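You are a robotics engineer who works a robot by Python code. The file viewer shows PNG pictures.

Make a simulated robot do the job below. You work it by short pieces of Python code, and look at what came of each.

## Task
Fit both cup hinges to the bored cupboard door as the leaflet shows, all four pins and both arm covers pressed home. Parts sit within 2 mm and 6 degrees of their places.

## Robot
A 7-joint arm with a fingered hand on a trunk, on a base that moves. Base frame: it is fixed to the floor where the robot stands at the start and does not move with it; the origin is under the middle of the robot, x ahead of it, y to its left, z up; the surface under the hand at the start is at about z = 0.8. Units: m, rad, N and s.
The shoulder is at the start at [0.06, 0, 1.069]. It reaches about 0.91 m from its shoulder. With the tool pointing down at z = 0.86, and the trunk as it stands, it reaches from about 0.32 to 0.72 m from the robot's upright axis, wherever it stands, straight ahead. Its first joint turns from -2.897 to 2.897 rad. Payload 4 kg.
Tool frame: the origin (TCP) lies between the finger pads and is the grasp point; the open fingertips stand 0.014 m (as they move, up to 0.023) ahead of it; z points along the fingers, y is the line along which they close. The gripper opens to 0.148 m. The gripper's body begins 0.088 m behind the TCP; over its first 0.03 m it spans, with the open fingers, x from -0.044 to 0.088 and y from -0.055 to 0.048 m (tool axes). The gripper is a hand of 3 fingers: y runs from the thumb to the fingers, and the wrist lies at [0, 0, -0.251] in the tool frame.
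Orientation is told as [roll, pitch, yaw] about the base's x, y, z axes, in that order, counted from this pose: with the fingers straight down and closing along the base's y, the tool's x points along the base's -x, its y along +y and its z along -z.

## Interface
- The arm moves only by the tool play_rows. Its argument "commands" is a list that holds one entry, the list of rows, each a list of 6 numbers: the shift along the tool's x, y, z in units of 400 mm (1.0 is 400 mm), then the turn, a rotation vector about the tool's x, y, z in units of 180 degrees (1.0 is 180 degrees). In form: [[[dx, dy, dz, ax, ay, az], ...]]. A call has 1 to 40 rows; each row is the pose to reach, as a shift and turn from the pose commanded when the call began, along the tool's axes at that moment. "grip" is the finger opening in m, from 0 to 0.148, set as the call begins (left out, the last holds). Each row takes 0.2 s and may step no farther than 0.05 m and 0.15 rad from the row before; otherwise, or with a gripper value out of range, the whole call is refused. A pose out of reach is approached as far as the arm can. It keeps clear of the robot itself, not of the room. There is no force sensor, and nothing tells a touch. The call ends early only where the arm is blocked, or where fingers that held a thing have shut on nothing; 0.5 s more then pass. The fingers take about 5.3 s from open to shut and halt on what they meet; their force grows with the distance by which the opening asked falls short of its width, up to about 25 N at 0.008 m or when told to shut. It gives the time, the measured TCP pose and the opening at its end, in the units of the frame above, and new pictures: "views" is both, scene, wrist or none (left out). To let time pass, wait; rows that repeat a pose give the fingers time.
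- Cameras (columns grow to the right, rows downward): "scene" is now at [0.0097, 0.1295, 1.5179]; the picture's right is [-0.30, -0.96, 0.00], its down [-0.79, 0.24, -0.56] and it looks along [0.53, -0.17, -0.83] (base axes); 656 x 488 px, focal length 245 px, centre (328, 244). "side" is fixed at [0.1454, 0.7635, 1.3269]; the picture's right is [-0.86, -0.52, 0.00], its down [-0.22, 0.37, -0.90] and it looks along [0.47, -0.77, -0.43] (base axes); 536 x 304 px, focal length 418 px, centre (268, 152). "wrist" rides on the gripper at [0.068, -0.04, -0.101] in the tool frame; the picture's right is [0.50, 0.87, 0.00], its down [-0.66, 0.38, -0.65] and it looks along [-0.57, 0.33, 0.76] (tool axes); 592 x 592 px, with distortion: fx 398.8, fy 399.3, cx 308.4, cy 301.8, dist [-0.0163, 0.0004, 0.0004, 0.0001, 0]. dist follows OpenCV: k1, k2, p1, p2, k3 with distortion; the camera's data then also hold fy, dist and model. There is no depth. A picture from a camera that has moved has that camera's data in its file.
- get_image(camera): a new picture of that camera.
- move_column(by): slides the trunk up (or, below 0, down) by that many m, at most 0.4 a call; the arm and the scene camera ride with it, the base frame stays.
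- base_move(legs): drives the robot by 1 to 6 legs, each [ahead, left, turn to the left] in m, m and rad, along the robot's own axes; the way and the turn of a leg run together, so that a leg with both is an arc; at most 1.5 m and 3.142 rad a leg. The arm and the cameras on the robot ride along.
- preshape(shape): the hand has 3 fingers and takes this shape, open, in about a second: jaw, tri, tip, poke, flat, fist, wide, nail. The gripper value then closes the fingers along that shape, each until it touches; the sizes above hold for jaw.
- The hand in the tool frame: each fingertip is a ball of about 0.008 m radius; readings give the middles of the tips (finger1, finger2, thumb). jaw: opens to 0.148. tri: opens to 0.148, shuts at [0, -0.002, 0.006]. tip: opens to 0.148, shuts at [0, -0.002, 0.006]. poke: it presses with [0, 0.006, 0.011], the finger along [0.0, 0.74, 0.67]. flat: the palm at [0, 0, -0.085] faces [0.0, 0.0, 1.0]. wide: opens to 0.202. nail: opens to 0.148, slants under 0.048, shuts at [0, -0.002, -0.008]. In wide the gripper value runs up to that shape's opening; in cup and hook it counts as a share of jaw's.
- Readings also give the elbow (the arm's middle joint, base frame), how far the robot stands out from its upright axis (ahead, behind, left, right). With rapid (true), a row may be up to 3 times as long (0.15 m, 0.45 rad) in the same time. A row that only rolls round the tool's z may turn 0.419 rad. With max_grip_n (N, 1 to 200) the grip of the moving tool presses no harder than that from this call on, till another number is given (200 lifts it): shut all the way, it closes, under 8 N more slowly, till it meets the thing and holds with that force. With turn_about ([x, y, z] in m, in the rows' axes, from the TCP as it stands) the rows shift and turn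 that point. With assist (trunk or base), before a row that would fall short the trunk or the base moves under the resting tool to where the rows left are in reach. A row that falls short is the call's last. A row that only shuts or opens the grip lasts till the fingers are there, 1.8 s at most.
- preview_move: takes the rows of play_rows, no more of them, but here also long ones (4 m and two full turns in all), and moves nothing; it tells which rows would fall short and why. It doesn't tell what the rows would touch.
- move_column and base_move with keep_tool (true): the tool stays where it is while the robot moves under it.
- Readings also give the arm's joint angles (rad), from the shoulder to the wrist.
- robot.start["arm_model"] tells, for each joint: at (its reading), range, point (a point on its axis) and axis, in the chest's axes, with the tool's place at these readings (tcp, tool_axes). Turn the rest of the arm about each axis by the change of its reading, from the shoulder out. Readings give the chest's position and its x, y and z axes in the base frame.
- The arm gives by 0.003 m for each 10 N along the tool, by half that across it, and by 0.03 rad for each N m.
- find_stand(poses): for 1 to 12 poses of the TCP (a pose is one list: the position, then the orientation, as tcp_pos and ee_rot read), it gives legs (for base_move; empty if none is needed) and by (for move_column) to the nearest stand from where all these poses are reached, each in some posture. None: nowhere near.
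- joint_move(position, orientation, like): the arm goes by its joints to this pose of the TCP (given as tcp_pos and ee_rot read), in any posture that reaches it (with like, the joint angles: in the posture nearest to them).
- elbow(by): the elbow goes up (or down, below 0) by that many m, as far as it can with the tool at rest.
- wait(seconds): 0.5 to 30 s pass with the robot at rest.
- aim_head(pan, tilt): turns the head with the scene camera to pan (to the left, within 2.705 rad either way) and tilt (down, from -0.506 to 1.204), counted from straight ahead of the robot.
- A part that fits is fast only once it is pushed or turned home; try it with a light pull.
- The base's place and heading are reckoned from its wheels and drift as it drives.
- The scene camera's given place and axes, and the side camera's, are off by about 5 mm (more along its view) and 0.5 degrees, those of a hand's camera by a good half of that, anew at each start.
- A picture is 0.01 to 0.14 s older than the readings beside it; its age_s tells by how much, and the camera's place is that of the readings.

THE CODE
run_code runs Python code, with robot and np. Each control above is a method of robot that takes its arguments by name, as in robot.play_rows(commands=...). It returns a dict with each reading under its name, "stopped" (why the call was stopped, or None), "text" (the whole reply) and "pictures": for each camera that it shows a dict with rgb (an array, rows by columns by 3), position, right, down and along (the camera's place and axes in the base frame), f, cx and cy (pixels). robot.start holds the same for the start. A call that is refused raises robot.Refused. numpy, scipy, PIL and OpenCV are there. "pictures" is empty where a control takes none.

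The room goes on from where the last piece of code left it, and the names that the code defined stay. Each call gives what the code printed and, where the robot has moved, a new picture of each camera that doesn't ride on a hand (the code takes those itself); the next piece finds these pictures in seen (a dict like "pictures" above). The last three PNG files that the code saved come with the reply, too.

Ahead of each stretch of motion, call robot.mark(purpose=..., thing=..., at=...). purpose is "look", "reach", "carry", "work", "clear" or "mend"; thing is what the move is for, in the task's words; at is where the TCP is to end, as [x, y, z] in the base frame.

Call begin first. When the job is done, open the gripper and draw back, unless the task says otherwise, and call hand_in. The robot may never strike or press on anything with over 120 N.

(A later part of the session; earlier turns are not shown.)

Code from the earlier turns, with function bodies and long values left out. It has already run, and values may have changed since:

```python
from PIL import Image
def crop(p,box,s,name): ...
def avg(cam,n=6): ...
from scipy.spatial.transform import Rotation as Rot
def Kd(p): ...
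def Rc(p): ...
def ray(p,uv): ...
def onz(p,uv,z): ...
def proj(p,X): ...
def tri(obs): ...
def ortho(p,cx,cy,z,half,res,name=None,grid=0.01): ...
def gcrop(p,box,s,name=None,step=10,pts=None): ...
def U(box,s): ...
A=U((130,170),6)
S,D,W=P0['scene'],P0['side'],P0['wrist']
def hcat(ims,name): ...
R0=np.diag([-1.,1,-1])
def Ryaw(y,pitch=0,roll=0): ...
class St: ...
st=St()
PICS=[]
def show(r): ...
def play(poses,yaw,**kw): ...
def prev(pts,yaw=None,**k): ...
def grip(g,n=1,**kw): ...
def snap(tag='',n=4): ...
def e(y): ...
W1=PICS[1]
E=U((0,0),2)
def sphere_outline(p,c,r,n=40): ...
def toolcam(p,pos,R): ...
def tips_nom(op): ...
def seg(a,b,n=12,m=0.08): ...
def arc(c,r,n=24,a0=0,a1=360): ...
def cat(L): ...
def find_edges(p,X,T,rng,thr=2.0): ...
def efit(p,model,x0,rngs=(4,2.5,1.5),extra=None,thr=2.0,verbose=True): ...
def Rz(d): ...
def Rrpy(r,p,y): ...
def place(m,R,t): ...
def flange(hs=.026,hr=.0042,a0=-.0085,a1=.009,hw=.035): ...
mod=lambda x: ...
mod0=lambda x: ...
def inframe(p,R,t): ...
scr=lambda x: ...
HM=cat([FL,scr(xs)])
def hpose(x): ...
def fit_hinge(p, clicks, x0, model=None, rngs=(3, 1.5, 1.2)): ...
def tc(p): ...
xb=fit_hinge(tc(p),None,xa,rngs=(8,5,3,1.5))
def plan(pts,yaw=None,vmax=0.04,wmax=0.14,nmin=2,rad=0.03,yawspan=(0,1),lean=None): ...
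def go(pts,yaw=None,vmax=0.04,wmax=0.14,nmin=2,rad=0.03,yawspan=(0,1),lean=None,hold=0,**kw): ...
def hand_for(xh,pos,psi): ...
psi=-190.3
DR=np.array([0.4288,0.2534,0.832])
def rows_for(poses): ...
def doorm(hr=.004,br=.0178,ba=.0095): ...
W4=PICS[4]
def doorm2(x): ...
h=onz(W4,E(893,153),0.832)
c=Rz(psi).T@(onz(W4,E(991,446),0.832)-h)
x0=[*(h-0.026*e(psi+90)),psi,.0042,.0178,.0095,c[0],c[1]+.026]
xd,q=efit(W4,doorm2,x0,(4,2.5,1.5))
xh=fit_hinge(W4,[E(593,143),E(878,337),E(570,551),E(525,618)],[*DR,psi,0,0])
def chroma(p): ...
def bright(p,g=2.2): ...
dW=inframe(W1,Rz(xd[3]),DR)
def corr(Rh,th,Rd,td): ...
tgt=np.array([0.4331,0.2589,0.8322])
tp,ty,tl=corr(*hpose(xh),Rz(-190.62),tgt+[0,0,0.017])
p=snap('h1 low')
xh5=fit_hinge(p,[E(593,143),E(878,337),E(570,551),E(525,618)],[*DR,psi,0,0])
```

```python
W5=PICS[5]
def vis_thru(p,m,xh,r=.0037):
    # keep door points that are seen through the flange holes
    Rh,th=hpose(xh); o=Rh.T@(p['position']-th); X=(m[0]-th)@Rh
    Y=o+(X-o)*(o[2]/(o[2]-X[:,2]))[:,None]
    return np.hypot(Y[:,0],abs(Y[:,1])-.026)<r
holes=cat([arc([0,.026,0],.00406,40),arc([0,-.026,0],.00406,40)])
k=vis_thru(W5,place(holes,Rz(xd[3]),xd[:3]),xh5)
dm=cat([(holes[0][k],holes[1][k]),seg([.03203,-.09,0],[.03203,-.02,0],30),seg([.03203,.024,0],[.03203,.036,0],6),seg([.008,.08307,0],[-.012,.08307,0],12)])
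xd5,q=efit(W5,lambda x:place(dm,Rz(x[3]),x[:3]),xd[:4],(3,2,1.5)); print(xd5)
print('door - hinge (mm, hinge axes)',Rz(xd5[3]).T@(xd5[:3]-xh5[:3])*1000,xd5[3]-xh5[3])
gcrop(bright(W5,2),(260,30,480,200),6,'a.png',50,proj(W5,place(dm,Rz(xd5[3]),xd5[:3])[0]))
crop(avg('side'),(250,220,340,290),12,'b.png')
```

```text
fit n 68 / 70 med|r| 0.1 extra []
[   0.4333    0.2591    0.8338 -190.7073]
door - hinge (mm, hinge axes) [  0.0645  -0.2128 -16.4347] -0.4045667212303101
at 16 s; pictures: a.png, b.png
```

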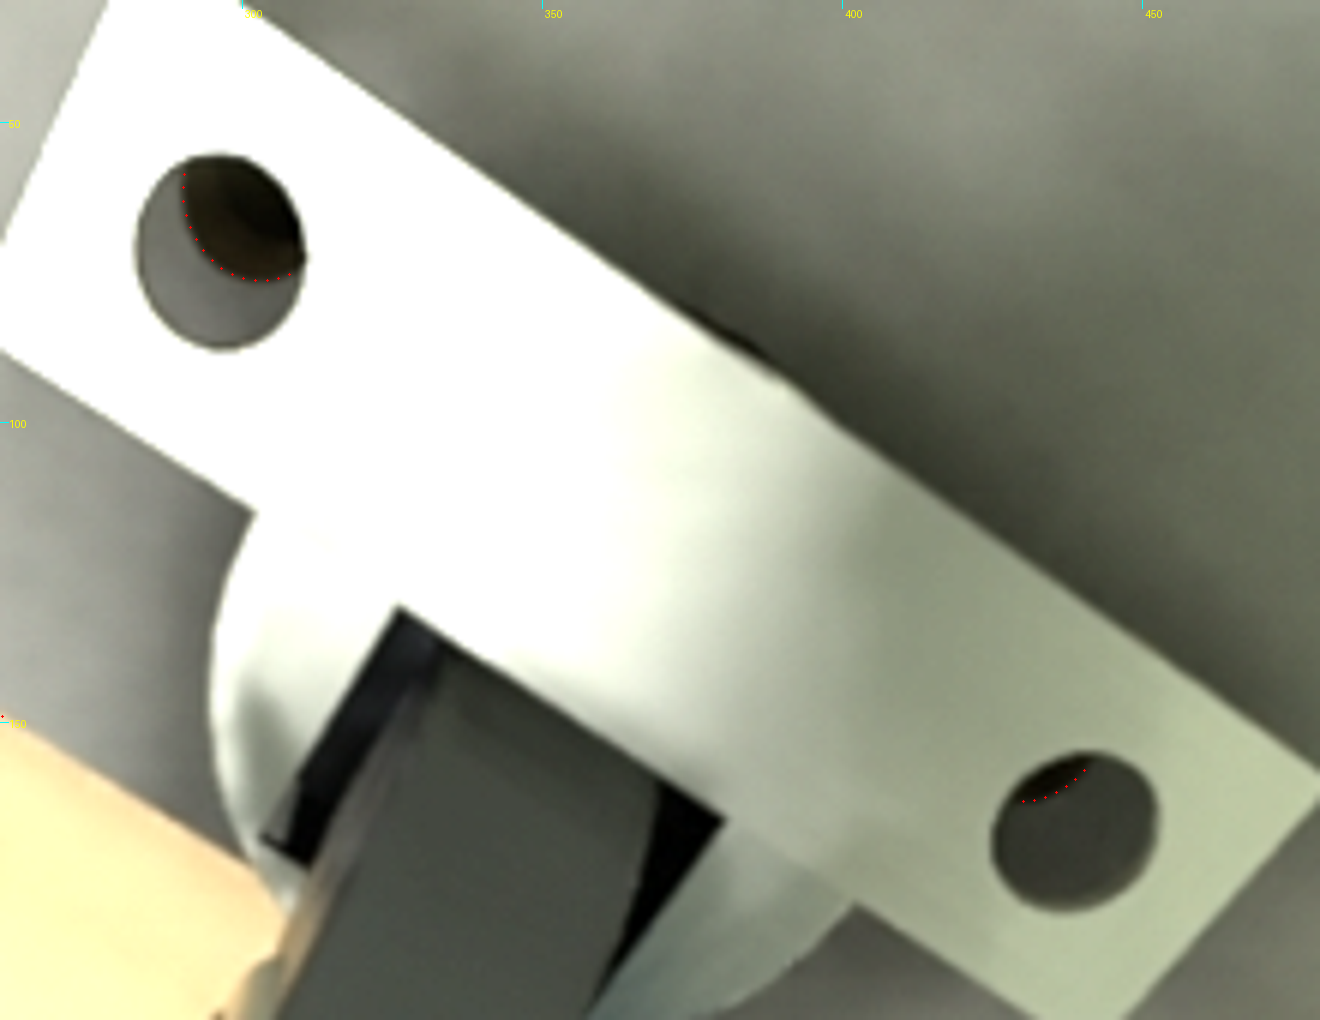

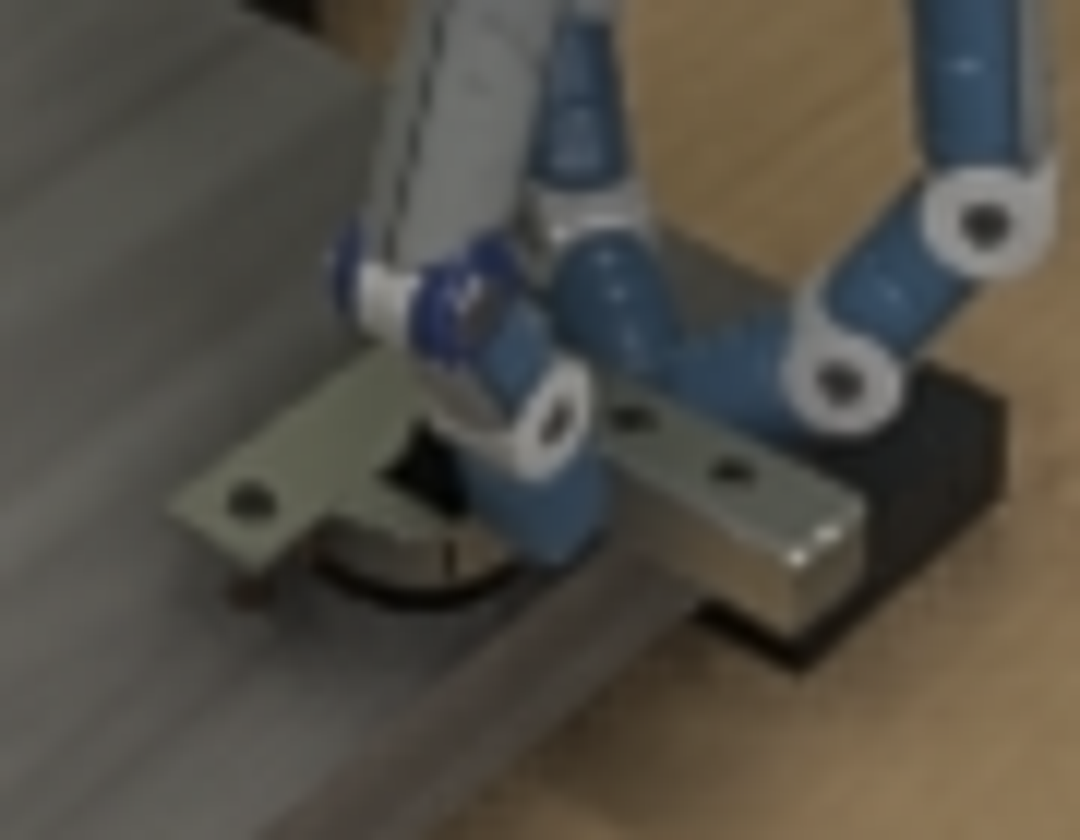

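```python
tp,ty,tl=corr(Rz(xh5[3]),xh5[:3],Rz(xd5[3]),xd5[:3]+[0,0,0.001]); print(tp,ty,tl)
r=go([[tp[0],tp[1],st.p[2]-0.002],tp],ty,lean=tl,vmax=0.003,yawspan=(0,0.3))
p=snap('h1 in')
CL=[E(593,143),E(878,337),E(570,551),E(525,618)]
xh6=fit_hinge(p,CL,[*DR,psi,0,0],rngs=(8,5,3,1.5)); print(xh6)
print(fit_hinge(tc(p),None,xb,rngs=(8,5,3,1.5)))
gcrop(p,(140,0,592,350),3,'a.png',50,proj(p,place(HM,*hpose(xh6))[0]))
crop(avg('side'),(250,220,340,290),12,'b.png')
```

```text
[0.389  0.2604 0.8588] -190.64116431072313 [-6.5348 -1.3868]
t 17.5 stopped None 
 cmd [0.389  0.2604 0.8588] -190.64 tcp [0.3887, 0.26, 0.8589] d(mm) [-0.3 -0.4  0.1] rot [ -6.59  -1.55 169.25] open 0.0206 
 tips [[0.0066, 0.0086, 0.002], [-0.0057, 0.0089, 0.0015], [-0.0003, -0.019, 0.0067]] 
 q [-1.108, 0.552, -0.6, 2.051, 0.677, 0.674, 1.799] elbow [0.1711, 0.1722, 1.3375] chest [0.0, 0.0008, 1.0674]
pic 6 cam in cmd tool [ 0.0665 -0.04   -0.1009] rot [ 0.0004 -0.0021 -0.0006]
  fit n 166 / 166 med|r| 0.083 extra []
[   0.4327    0.2599    0.8353 -191.196    -0.0925    1.1367]
  fit n 166 / 166 med|r| 0.085 extra []
[-0.0469 -0.0034 -0.0238 -0.297   6.4554  2.6942]
at 17 s; pictures: scene, side, a.png, b.png
```

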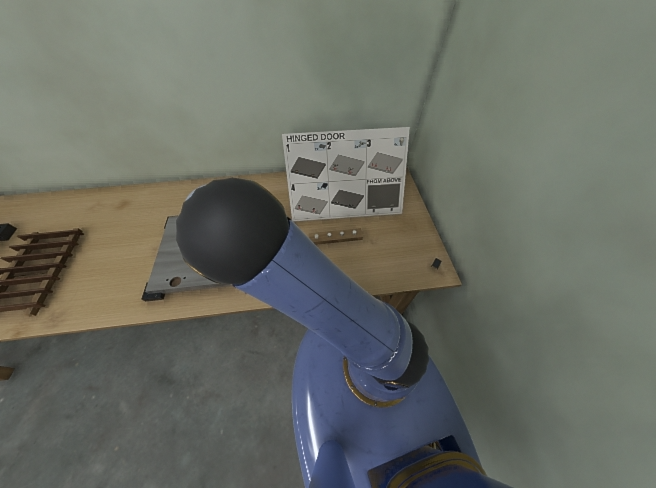

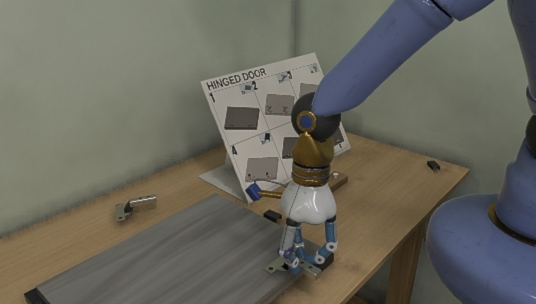

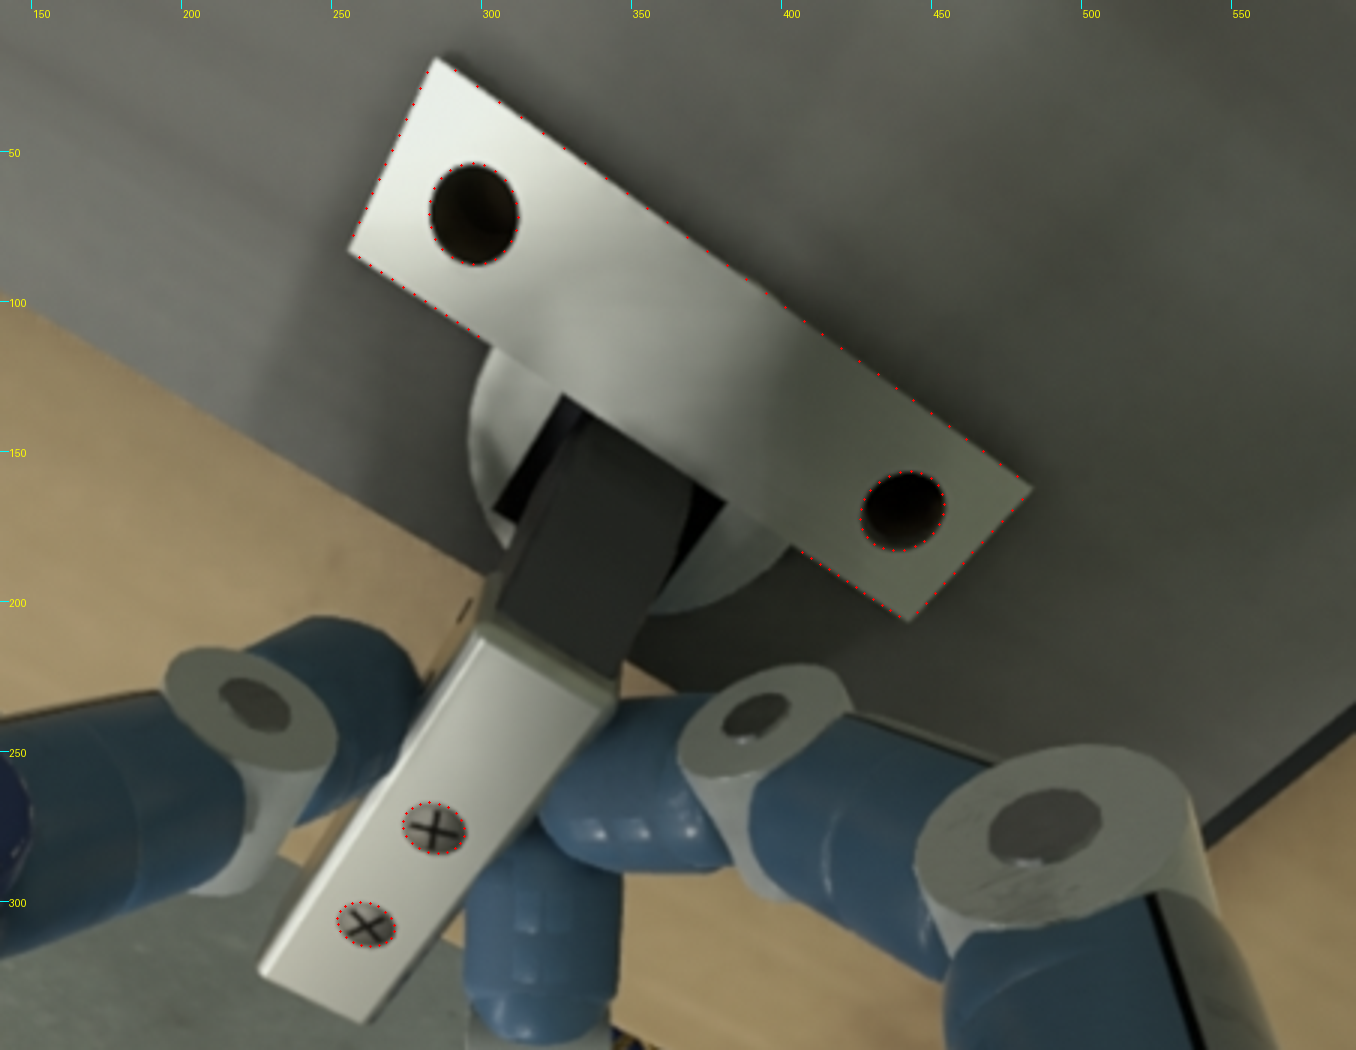

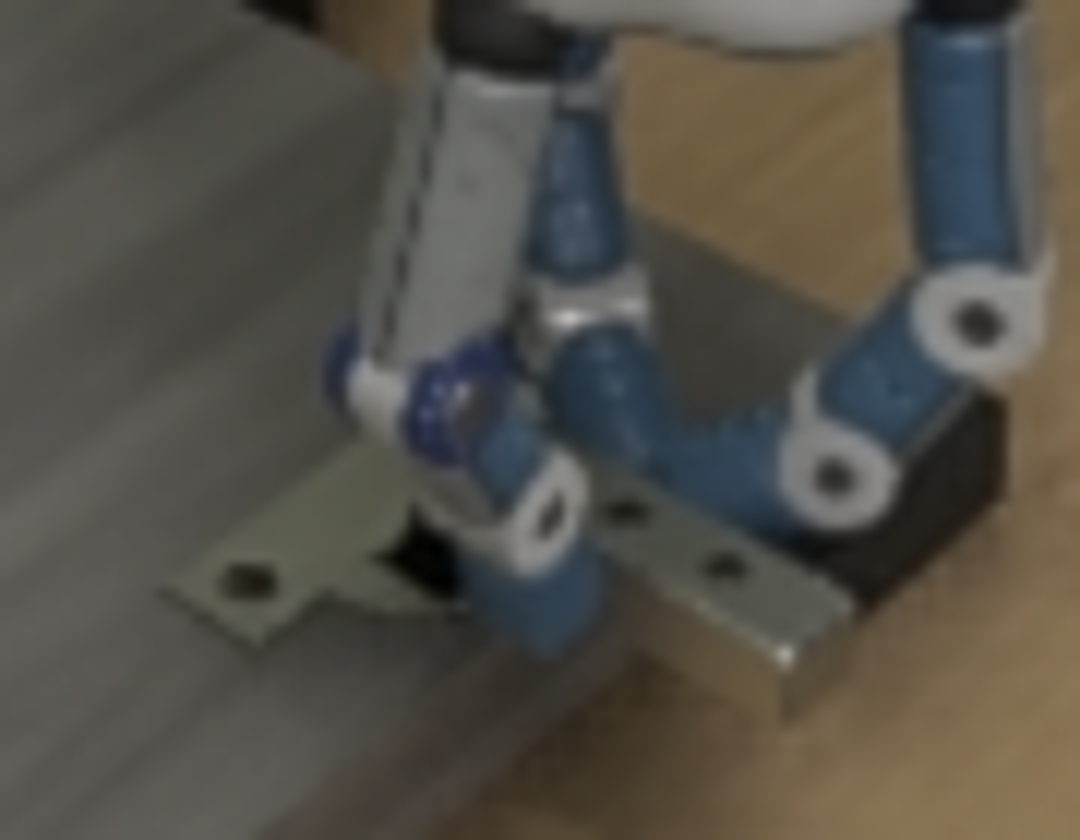

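```python
W6=PICS[6]
dm=cat([seg([.03203,-.085,0],[.03203,-.015,0],30),seg([.03203,.02,0],[.03203,.024,0],3),seg([.002,.08307,0],[-.012,.08307,0],12)])
def md(x): return place(dm,Rz(x[1]),[*(xh6[:2]+0.0095*(e(xh6[3])-e(x[1]))[:2]+x[2]*e(x[1])[:2]),x[0]])
x,q=efit(W6,md,[0.8335,-190.7,0],(4,2,1.5)); print(x,'flange above door',xh6[2]-x[0],'yaw diff',xh6[3]-x[1])
hf=inframe(bright(W6,3),*hpose(xh6))
hcat([ortho(hf,0,.026,-0.0015,0.007,0.00002,grid=.002),ortho(hf,0,-.026,-0.0015,0.007,0.00002,grid=.002)],'a.png')
```

```text
fit n 40 / 45 med|r| 0.072 extra []
[   0.8334 -190.4795   -0.0007] flange above door 0.0019183357431532544 yaw diff -0.7164768569705302
at 17 s; pictures: a.png
```

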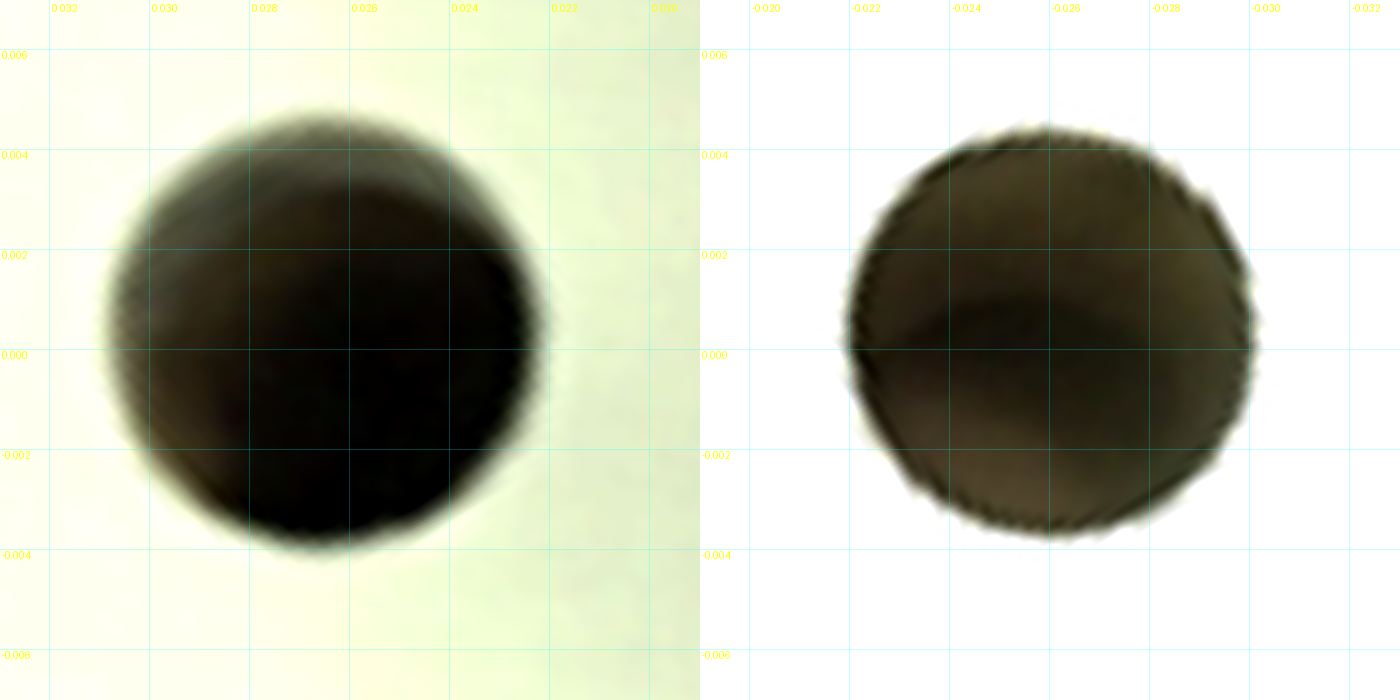

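```python
cup=xh6[:3]+0.0095*e(xh6[3])
tp,ty,tl=corr(Rz(xh6[3])@Rrpy(0,1.1,0),cup,Rz(xh6[3]+0.75),cup-0.0003*e(xh6[3])+[0,0,-0.0005]); print(tp,ty,tl)
robot.mark(purpose='work',thing='first cup hinge',at=tp.tolist())
r=go([tp],ty,lean=tl,vmax=0.003)
p=snap('h1 squared')
def check_seat(p,x0=None,name='a.png',side=1):
    xh=fit_hinge(p,CL if x0 is None else None,[*DR,psi,0,0] if x0 is None else x0,rngs=(8,5,3,1.5)); print('hinge',xh)
    dm=cat([seg([.03203,-.085,0],[.03203,-.02,0],30),seg([.002,.08307,0],[-.012,.08307,0],12)])
    def md(x): return place(dm,Rz(x[1]),[*(xh[:2]+0.0095*(e(xh[3])-e(x[1]))[:2]+x[2]*e(x[1])[:2]),x[0]])
    x,q=efit(p,md,[xh[2]-.0015,xh[3],0],(4,2,1.5)); print(x,'flange above door',xh[2]-x[0],'yaw diff',xh[3]-x[1])
    hf=inframe(bright(p,3),*hpose(xh))
    hcat([ortho(hf,0,.026,-0.0015,0.007,0.00003,grid=.002),ortho(hf,0,-.026,-0.0015,0.007,0.00003,grid=.002),Image.fromarray(p['rgb'])],name)
    return xh
xh7=check_seat(p)
print(fit_hinge(tc(p),None,xb,rngs=(8,5,3,1.5)))
```

```text
[0.3898 0.2599 0.8589] -189.89080400548147 [-6.5454 -2.4868]
t 18.1 stopped None 
 cmd [0.3898 0.2599 0.8589] -189.89 tcp [0.3879, 0.2601, 0.8584] d(mm) [-1.9  0.2 -0.5] rot [ -6.65  -2.29 170.23] open 0.0206 
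 tips [[0.0066, 0.0086, 0.002], [-0.0057, 0.0089, 0.0015], [-0.0003, -0.019, 0.0067]] 
 q [-1.114, 0.562, -0.62, 2.042, 0.7, 0.698, 1.763] elbow [0.1721, 0.174, 1.3376] chest [0.0002, 0.0007, 1.0673]
pic 7 cam in cmd tool [ 0.0661 -0.0402 -0.1025] rot [ 0.0024  0.0044 -0.0019]
  fit n 166 / 166 med|r| 0.091 extra []
hinge [   0.4336    0.2601    0.8363 -190.5024   -0.1133    0.786 ]
  fit n 40 / 42 med|r| 0.022 extra []
[   0.8344 -190.5451   -0.0003] flange above door 0.0018673864169210797 yaw diff 0.042714938970021876
  fit n 166 / 166 med|r| 0.091 extra []
[-0.047  -0.0033 -0.0235 -0.3355  6.5521  3.07  ]
at 18 s; pictures: scene, side, a.png
```

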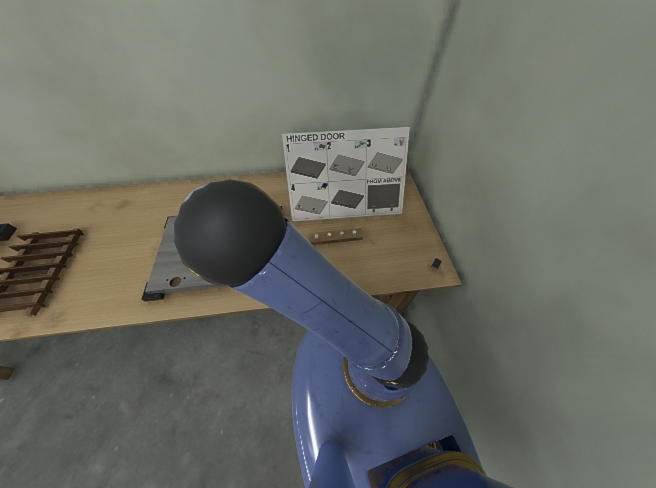

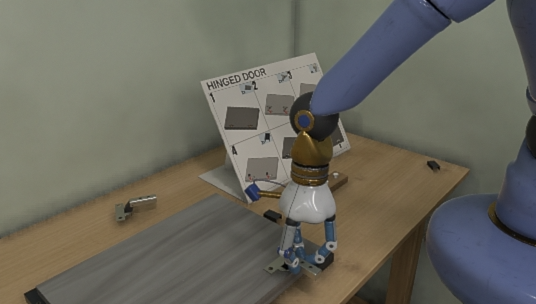

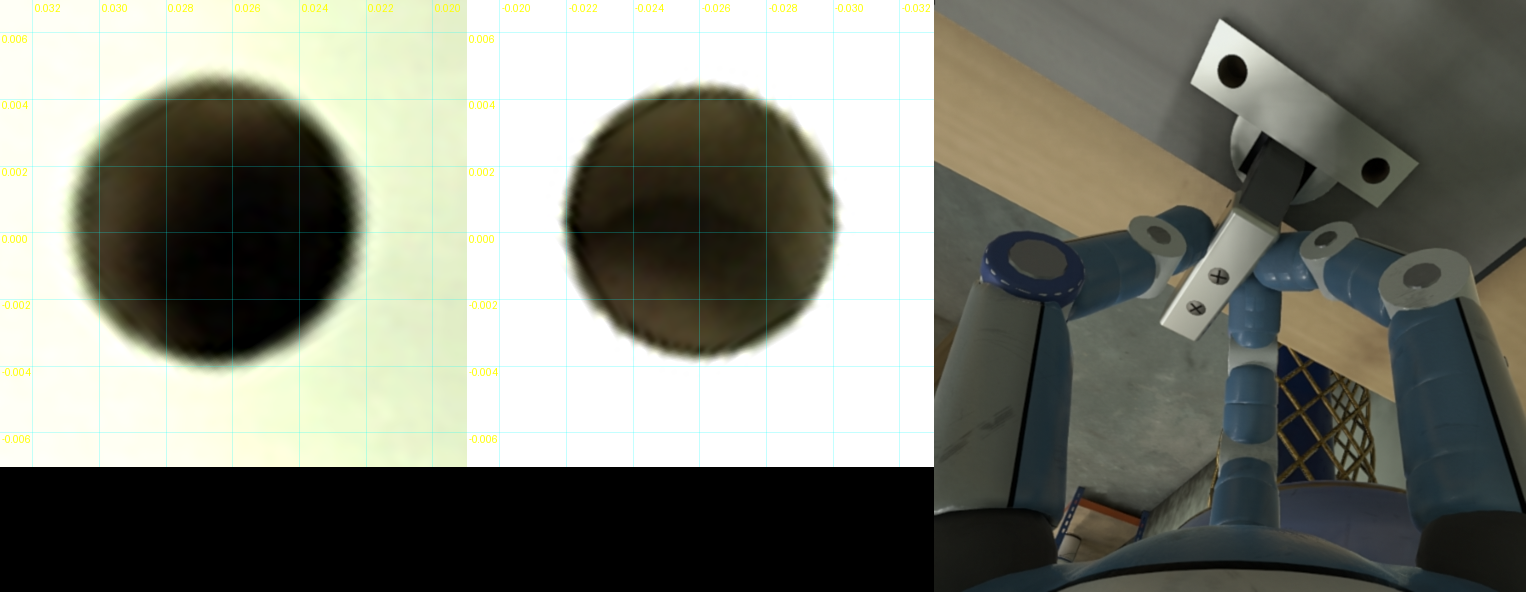

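```python
robot.mark(purpose='clear',thing='first cup hinge',at=(st.p+[0,0,0.06]).tolist())
r=grip(0.045)
p=snap('h1 released')
xh8=check_seat(p)
```

```text
t 19.6 stopped None 
 cmd [0.3898 0.2599 0.8589] -189.89 tcp [0.3878, 0.2604, 0.8582] d(mm) [-2.   0.5 -0.7] rot [ -6.65  -2.29 170.23] open 0.0441 
 tips [[0.0246, 0.0147, 0.0065], [-0.0261, 0.0148, 0.0051], [0.0002, -0.0314, 0.0059]] 
 q [-1.114, 0.564, -0.62, 2.042, 0.7, 0.698, 1.763] elbow [0.17, 0.1721, 1.3356] chest [0.0001, 0.0008, 1.0673]
pic 8 cam in cmd tool [ 0.0659 -0.0404 -0.1023] rot [ 0.0024  0.0043 -0.0021]
  fit n 156 / 166 med|r| 0.087 extra []
hinge [   0.4336    0.2599    0.8359 -191.2475    0.0408   -0.1618]
  fit n 32 / 42 med|r| 0.05 extra []
[   0.8346 -190.5558   -0.0004] flange above door 0.0013254230456065663 yaw diff -0.6917282822141431
at 20 s; pictures: scene, side, a.png
```

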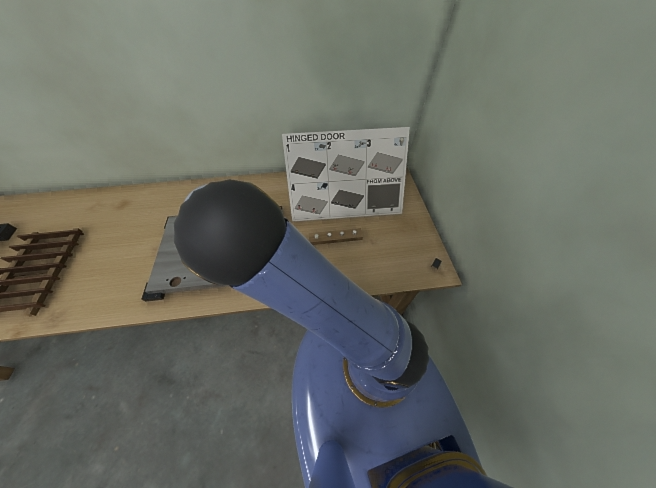

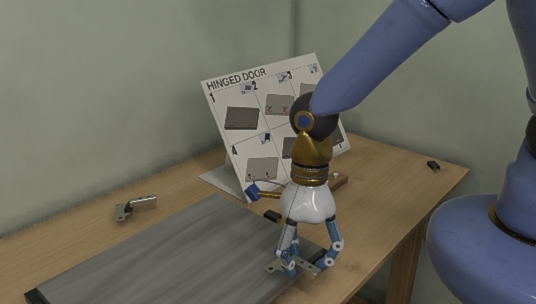

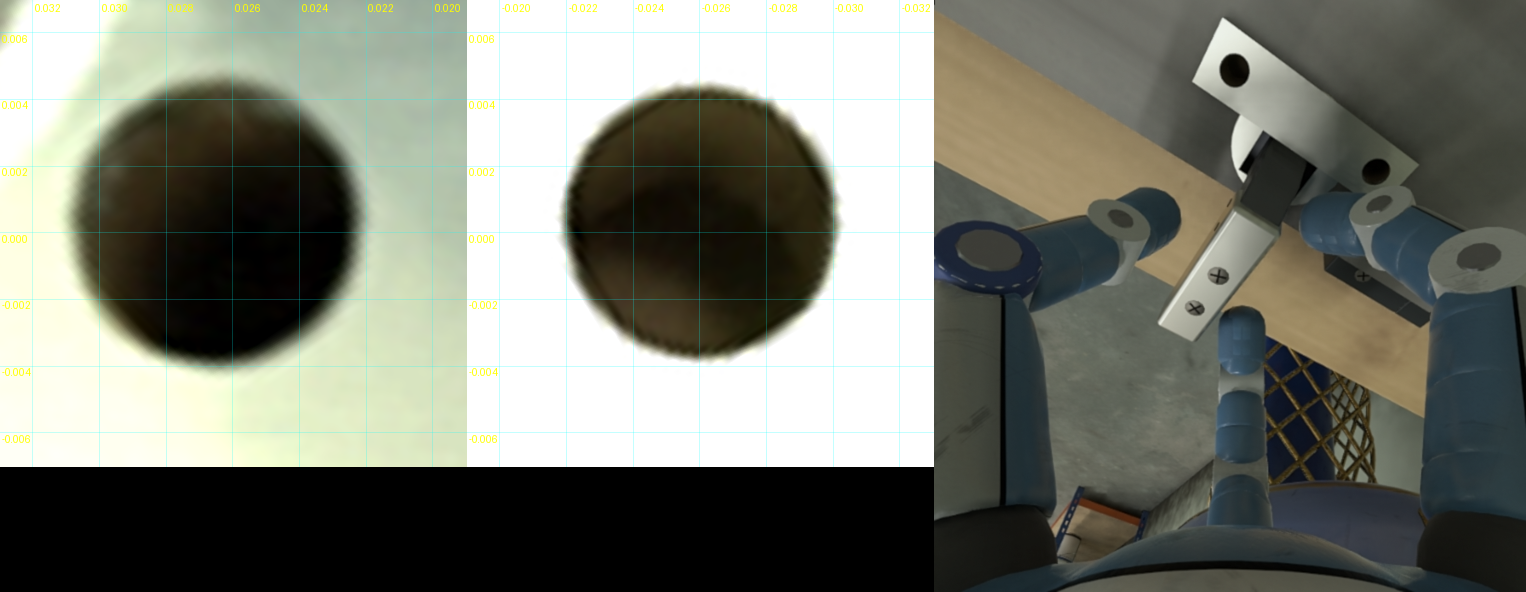

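```python
S1=avg('scene');D1=avg('side')
uh=e(-10.6);vh=e(79.4)
for uv in [(0,342),(150,323),(290,305.5),(461,284)]:
    X=onz(S1,uv,0.80); print(X,X@uh,X@vh)
for uv in [(470,169),(345,303),(420,222)]:
    X=onz(D1,uv,0.80); print(X,X@uh,X@vh)
ring=lambda c,r: arc(c,r,120)[0]
P_=np.vstack([ring([0,0,0.87],0.22),ring([0.06,0,0.84],0.17)])
gcrop(S1,(200,220,560,488),3.5,'a.png',20,proj(S1,P_))
gcrop(D1,(336,104,536,304),5,'b.png',20,proj(D1,P_))
print(st.last['text'])
```

```text
[0.4272 0.9552 0.8   ] 0.2441781647319106 1.0174369500110465
[0.3603 0.5616 0.8   ] 0.2508280951217294 0.6182471055950551
[0.2917 0.1625 0.8   ] 0.25684282745053455 0.21340924518271095
[ 0.2003 -0.3722  0.8   ] 0.26531243073977373 -0.3289737580321943
[ 0.1951 -0.3711  0.8   ] 0.2600824942095864 -0.32890000933610375
[0.3045 0.2528 0.8   ] 0.2527752045037754 0.3044814773108682
[ 0.2524 -0.0496  0.8   ] 0.2572279937845423 -0.0022825264776849385
t: 19.6
tcp_pos: [0.3878, 0.2604, 0.8582]
ee_rot: [-0.116, -0.04, 2.971]
opening: 0.0441
shape: jaw
fingertips: [[0.0246, 0.0147, 0.0065], [-0.0261, 0.0148, 0.0051], [0.0002, -0.0314, 0.0059]]
joint angles: [-1.114, 0.564, -0.62, 2.042, 0.7, 0.698, 1.763]
elbow: [0.17, 0.1721, 1.3356]
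joints allow a turn about the tool's z of: [1.571, -6.283]
trunk travel left (down, up): [-0.504, 0.086]
robot x, y, heading: [-0.0022, 0.001, 0.001]
stands out: [0.492, 0.285, 0.327, 0.261]
chest position: [0.0001, 0.0008, 1.0673]
chest axes: [[1.0, 0.0, 0.0], [0.0, 1.0, -0.0002], [0.0, 0.0002, 1.0]]
head pan, tilt: [-0.3, 0.977]
at 20 s; pictures: a.png, b.png
```

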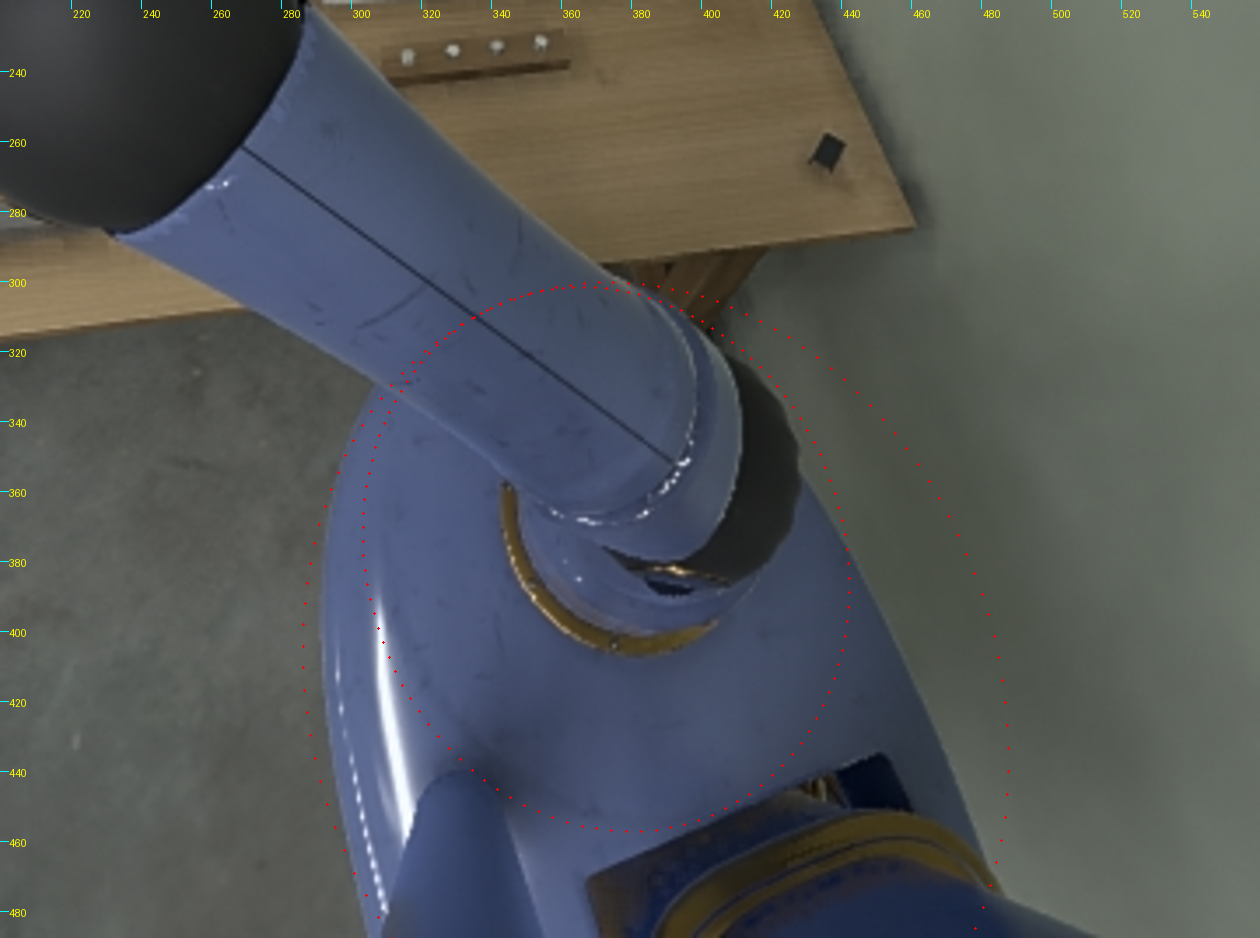

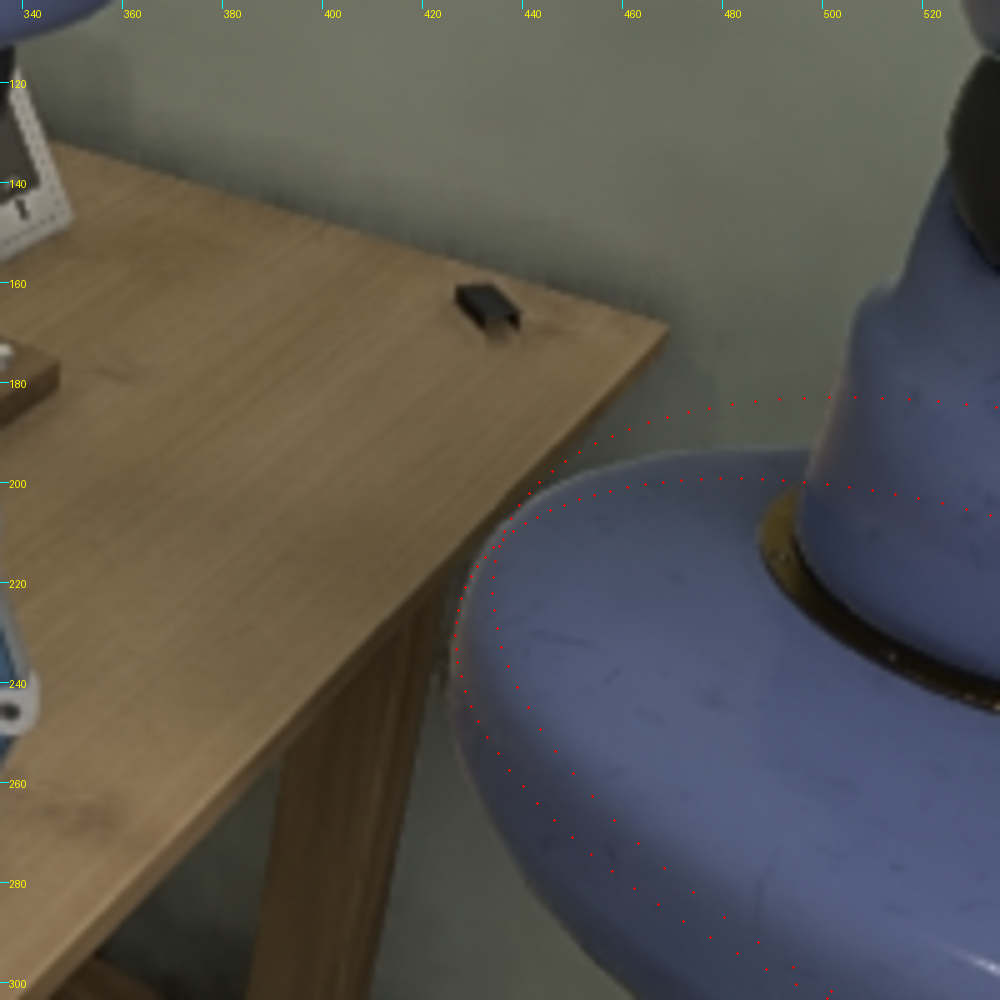

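```python
yaw2=-127.;lean2=[0,14.]
c2=np.array([0.7955,0.2345,0.8305]); g2=c2+Rrpy(*lean2,yaw2)@[0,0.005,0.006]
robot.mark(purpose='reach',thing='second cup hinge',at=g2.tolist())
pts=[st.p+[0,0,0.055],[0.63,0.24,0.915]]
prev(pts,yaw2,lean=lean2,yawspan=(0.1,1))
r=go(pts,yaw2,lean=lean2,yawspan=(0.1,1),vmax=0.035,grip=0.052)
r=robot.base_move(legs=[[0.059,0.294,0.0]],keep_tool=True); print(r['text']); st.last=r; show(r)
p=snap('after base'); crop(p,(0,0,592,592),2,'a.png')
```

```text
12 every row is in reach
fingertips at the last pose, as now bent (base frame): [[0.657, 0.252, 0.916], [0.627, 0.212, 0.904], [0.606, 0.26, 0.91]]
t 22.5 stopped None 
 cmd [0.63  0.24  0.915] -127.0 tcp [0.6295, 0.2403, 0.9138] d(mm) [-0.5  0.3 -1.2] rot [  -0.06   13.64 -126.97] open 0.0509 
 tips [[0.0285, 0.0163, 0.0054], [-0.0287, 0.0169, 0.006], [-0.0004, -0.0344, 0.0058]] 
 q [-0.555, 0.819, -0.36, 1.271, 0.496, 0.939, 0.707] elbow [0.2957, 0.1327, 1.2719] chest [0.0001, 0.0008, 1.0673]
t: 28.8
tcp_pos: [0.6296, 0.2263, 0.9147]
ee_rot: [0.001, 0.243, -2.217]
opening: 0.0509
shape: jaw
fingertips: [[0.0285, 0.0163, 0.0054], [-0.0287, 0.0169, 0.006], [-0.0004, -0.0344, 0.0058]]
joint angles: [-0.054, 0.592, -0.361, 1.686, 0.56, 0.874, 0.045]
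elbow: [0.3361, 0.2791, 1.3277]
trunk travel left (down, up): [-0.504, 0.086]
robot x, y, heading: [0.062, 0.2819, -0.0]
stands out: [0.634, 0.315, 0.319, 0.293]
chest position: [0.0603, 0.2809, 1.0688]
chest axes: [[1.0, -0.0026, 0.0001], [0.0026, 1.0, 0.0002], [-0.0001, -0.0002, 1.0]]
head pan, tilt: [-0.3, 0.977]
t 28.8 stopped None 
 cmd [0.63  0.24  0.915] -127.0 tcp [0.6296, 0.2263, 0.9147] d(mm) [ -0.4 -13.7  -0.3] rot [   0.06   13.92 -127.02] open 0.0509 
 tips [[0.0285, 0.0163, 0.0054], [-0.0287, 0.0169, 0.006], [-0.0004, -0.0344, 0.0058]] 
 q [-0.054, 0.592, -0.361, 1.686, 0.56, 0.874, 0.045] elbow [0.3361, 0.2791, 1.3277] chest [0.0603, 0.2809, 1.0688]
pic 9 cam in cmd tool [ 0.0565 -0.0323 -0.103 ] rot [-0.0008 -0.0003  0.002 ]
at 29 s; pictures: scene, side, a.png
```

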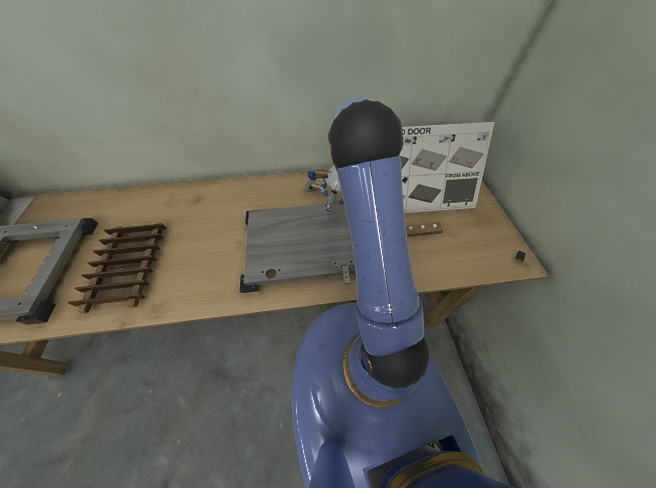

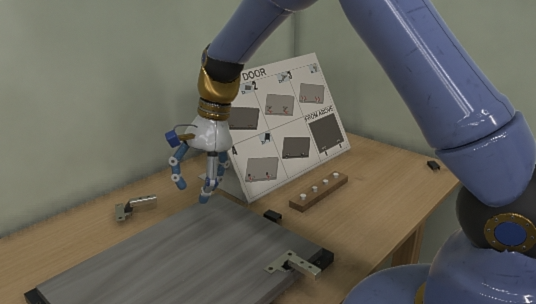

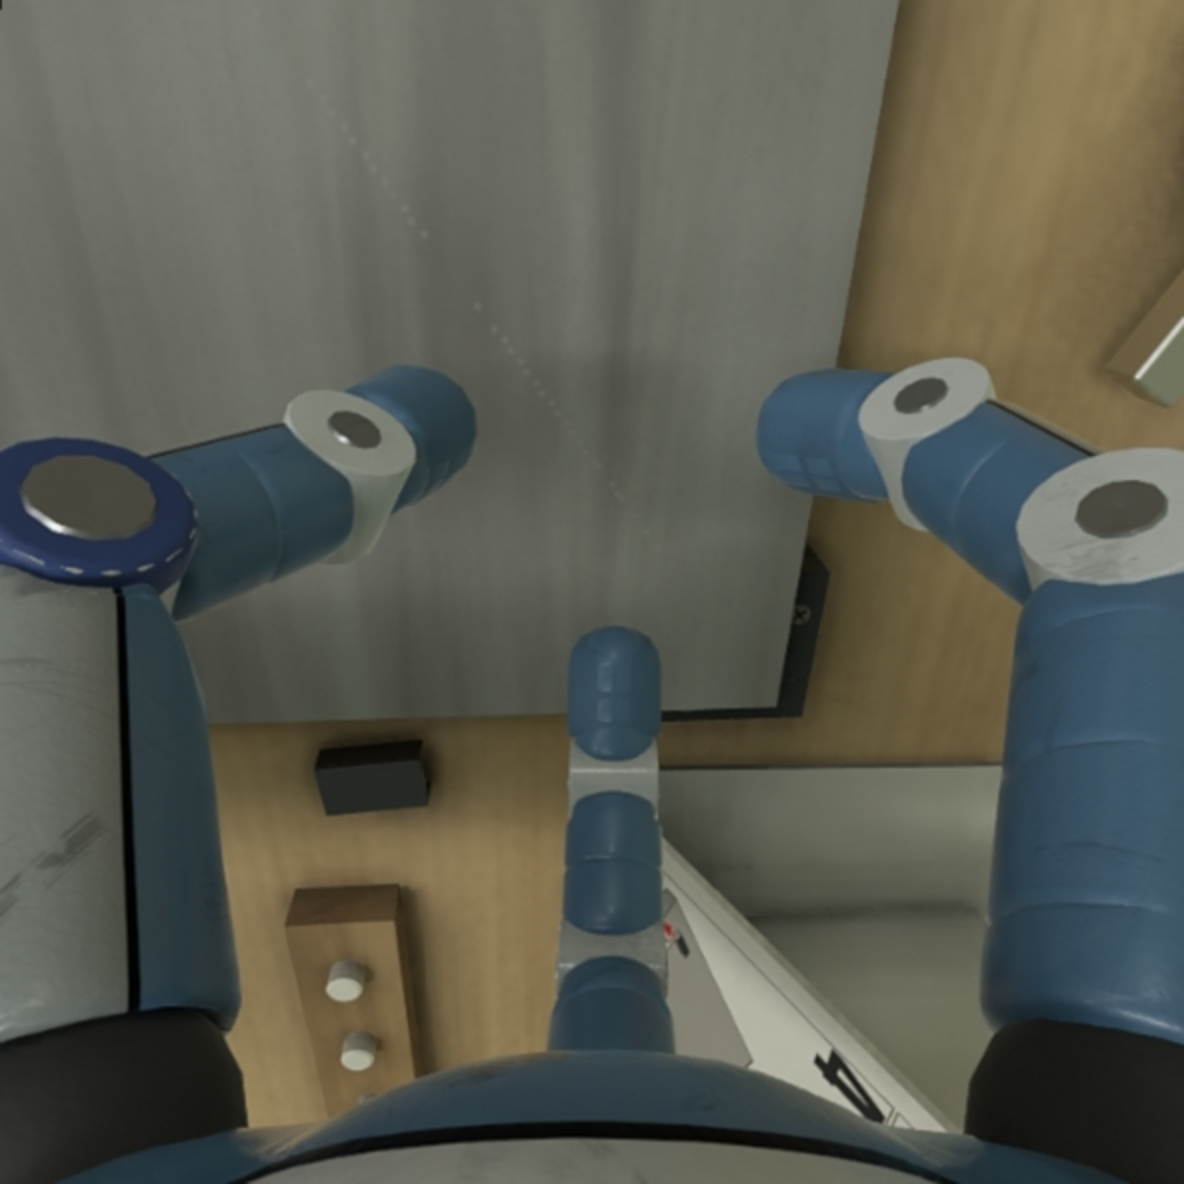

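```python
W9=PICS[9]
print('pin1',onz(W9,E(345,987),0.825),'pin2',onz(W9,E(358,1055),0.825),'arm end',onz(W9,E(1152,391),0.835), 'door corner',onz(W9,E(777,707),0.832))
S2=avg('scene')
print('bore L',onz(S2,(270.5,273.3),0.832),onz(S,A(272,671),0.832),'corner',onz(S,A(884,221),0.832))
print('expected arm end',c2+0.032*e(yaw2))
hcat([ortho(S2,0.44,0.38,0.832,0.2,0.0006,grid=.02),ortho(S,0.44,0.38,0.832,0.2,0.0006,grid=.02)],'a.png')
```

```text
pin1 [0.5076 0.0273 0.825 ] pin2 [ 0.5    -0.0143  0.825 ] arm end [0.7807 0.2095 0.835 ] door corner [0.6755 0.126  0.832 ]
bore L [0.4596 0.4771 0.832 ] [0.4578 0.4812 0.832 ] corner [0.671  0.1262 0.832 ]
expected arm end [0.7762 0.2089 0.8305]
at 29 s; pictures: a.png
```

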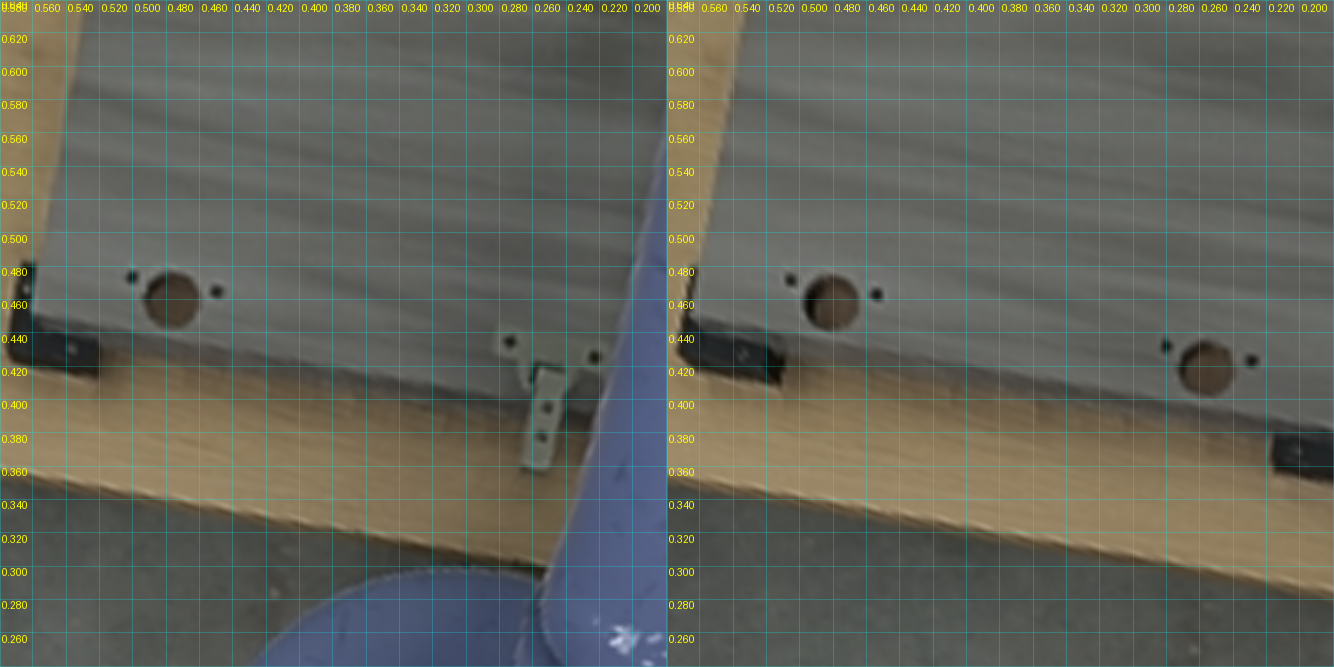

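```python
st.p=np.array([0.6303,0.2264,0.915])
c2=np.array([0.7965,0.233,0.8305]); g2=c2+Rrpy(*lean2,yaw2)@[0,0.005,0.006]
r=prev([g2+[-0.02,0,0.06],g2+[0,0,0.04],g2])
if 'every row' in r['text']:
    r=go([g2+[-0.03,0,0.06],g2+[0,0,0.04]],vmax=0.03)
    p=snap('h2 above'); gcrop(p,(0,0,592,592),2,'a.png',50)
```

```text
8 every row is in reach
fingertips at the last pose, as now bent (base frame): [[0.831, 0.241, 0.837], [0.797, 0.196, 0.823], [0.773, 0.249, 0.83]]
t 31.1 stopped None 
 cmd [0.7996 0.2288 0.8763] -127.0 tcp [0.7985, 0.2283, 0.8741] d(mm) [-1.1 -0.5 -2.2] rot [  -0.06   13.81 -127.02] open 0.0509 
 tips [[0.0285, 0.0163, 0.0054], [-0.0287, 0.0169, 0.006], [-0.0004, -0.0344, 0.0058]] 
 q [0.059, 1.218, -0.33, 0.595, 0.55, 1.272, 0.339] elbow [0.4485, 0.2492, 1.1511] chest [0.0605, 0.2811, 1.0688]
pic 10 cam in cmd tool [ 0.0672 -0.041  -0.0991] rot [ 0.0025 -0.0012  0.0004]
at 31 s; pictures: scene, side, a.png
```

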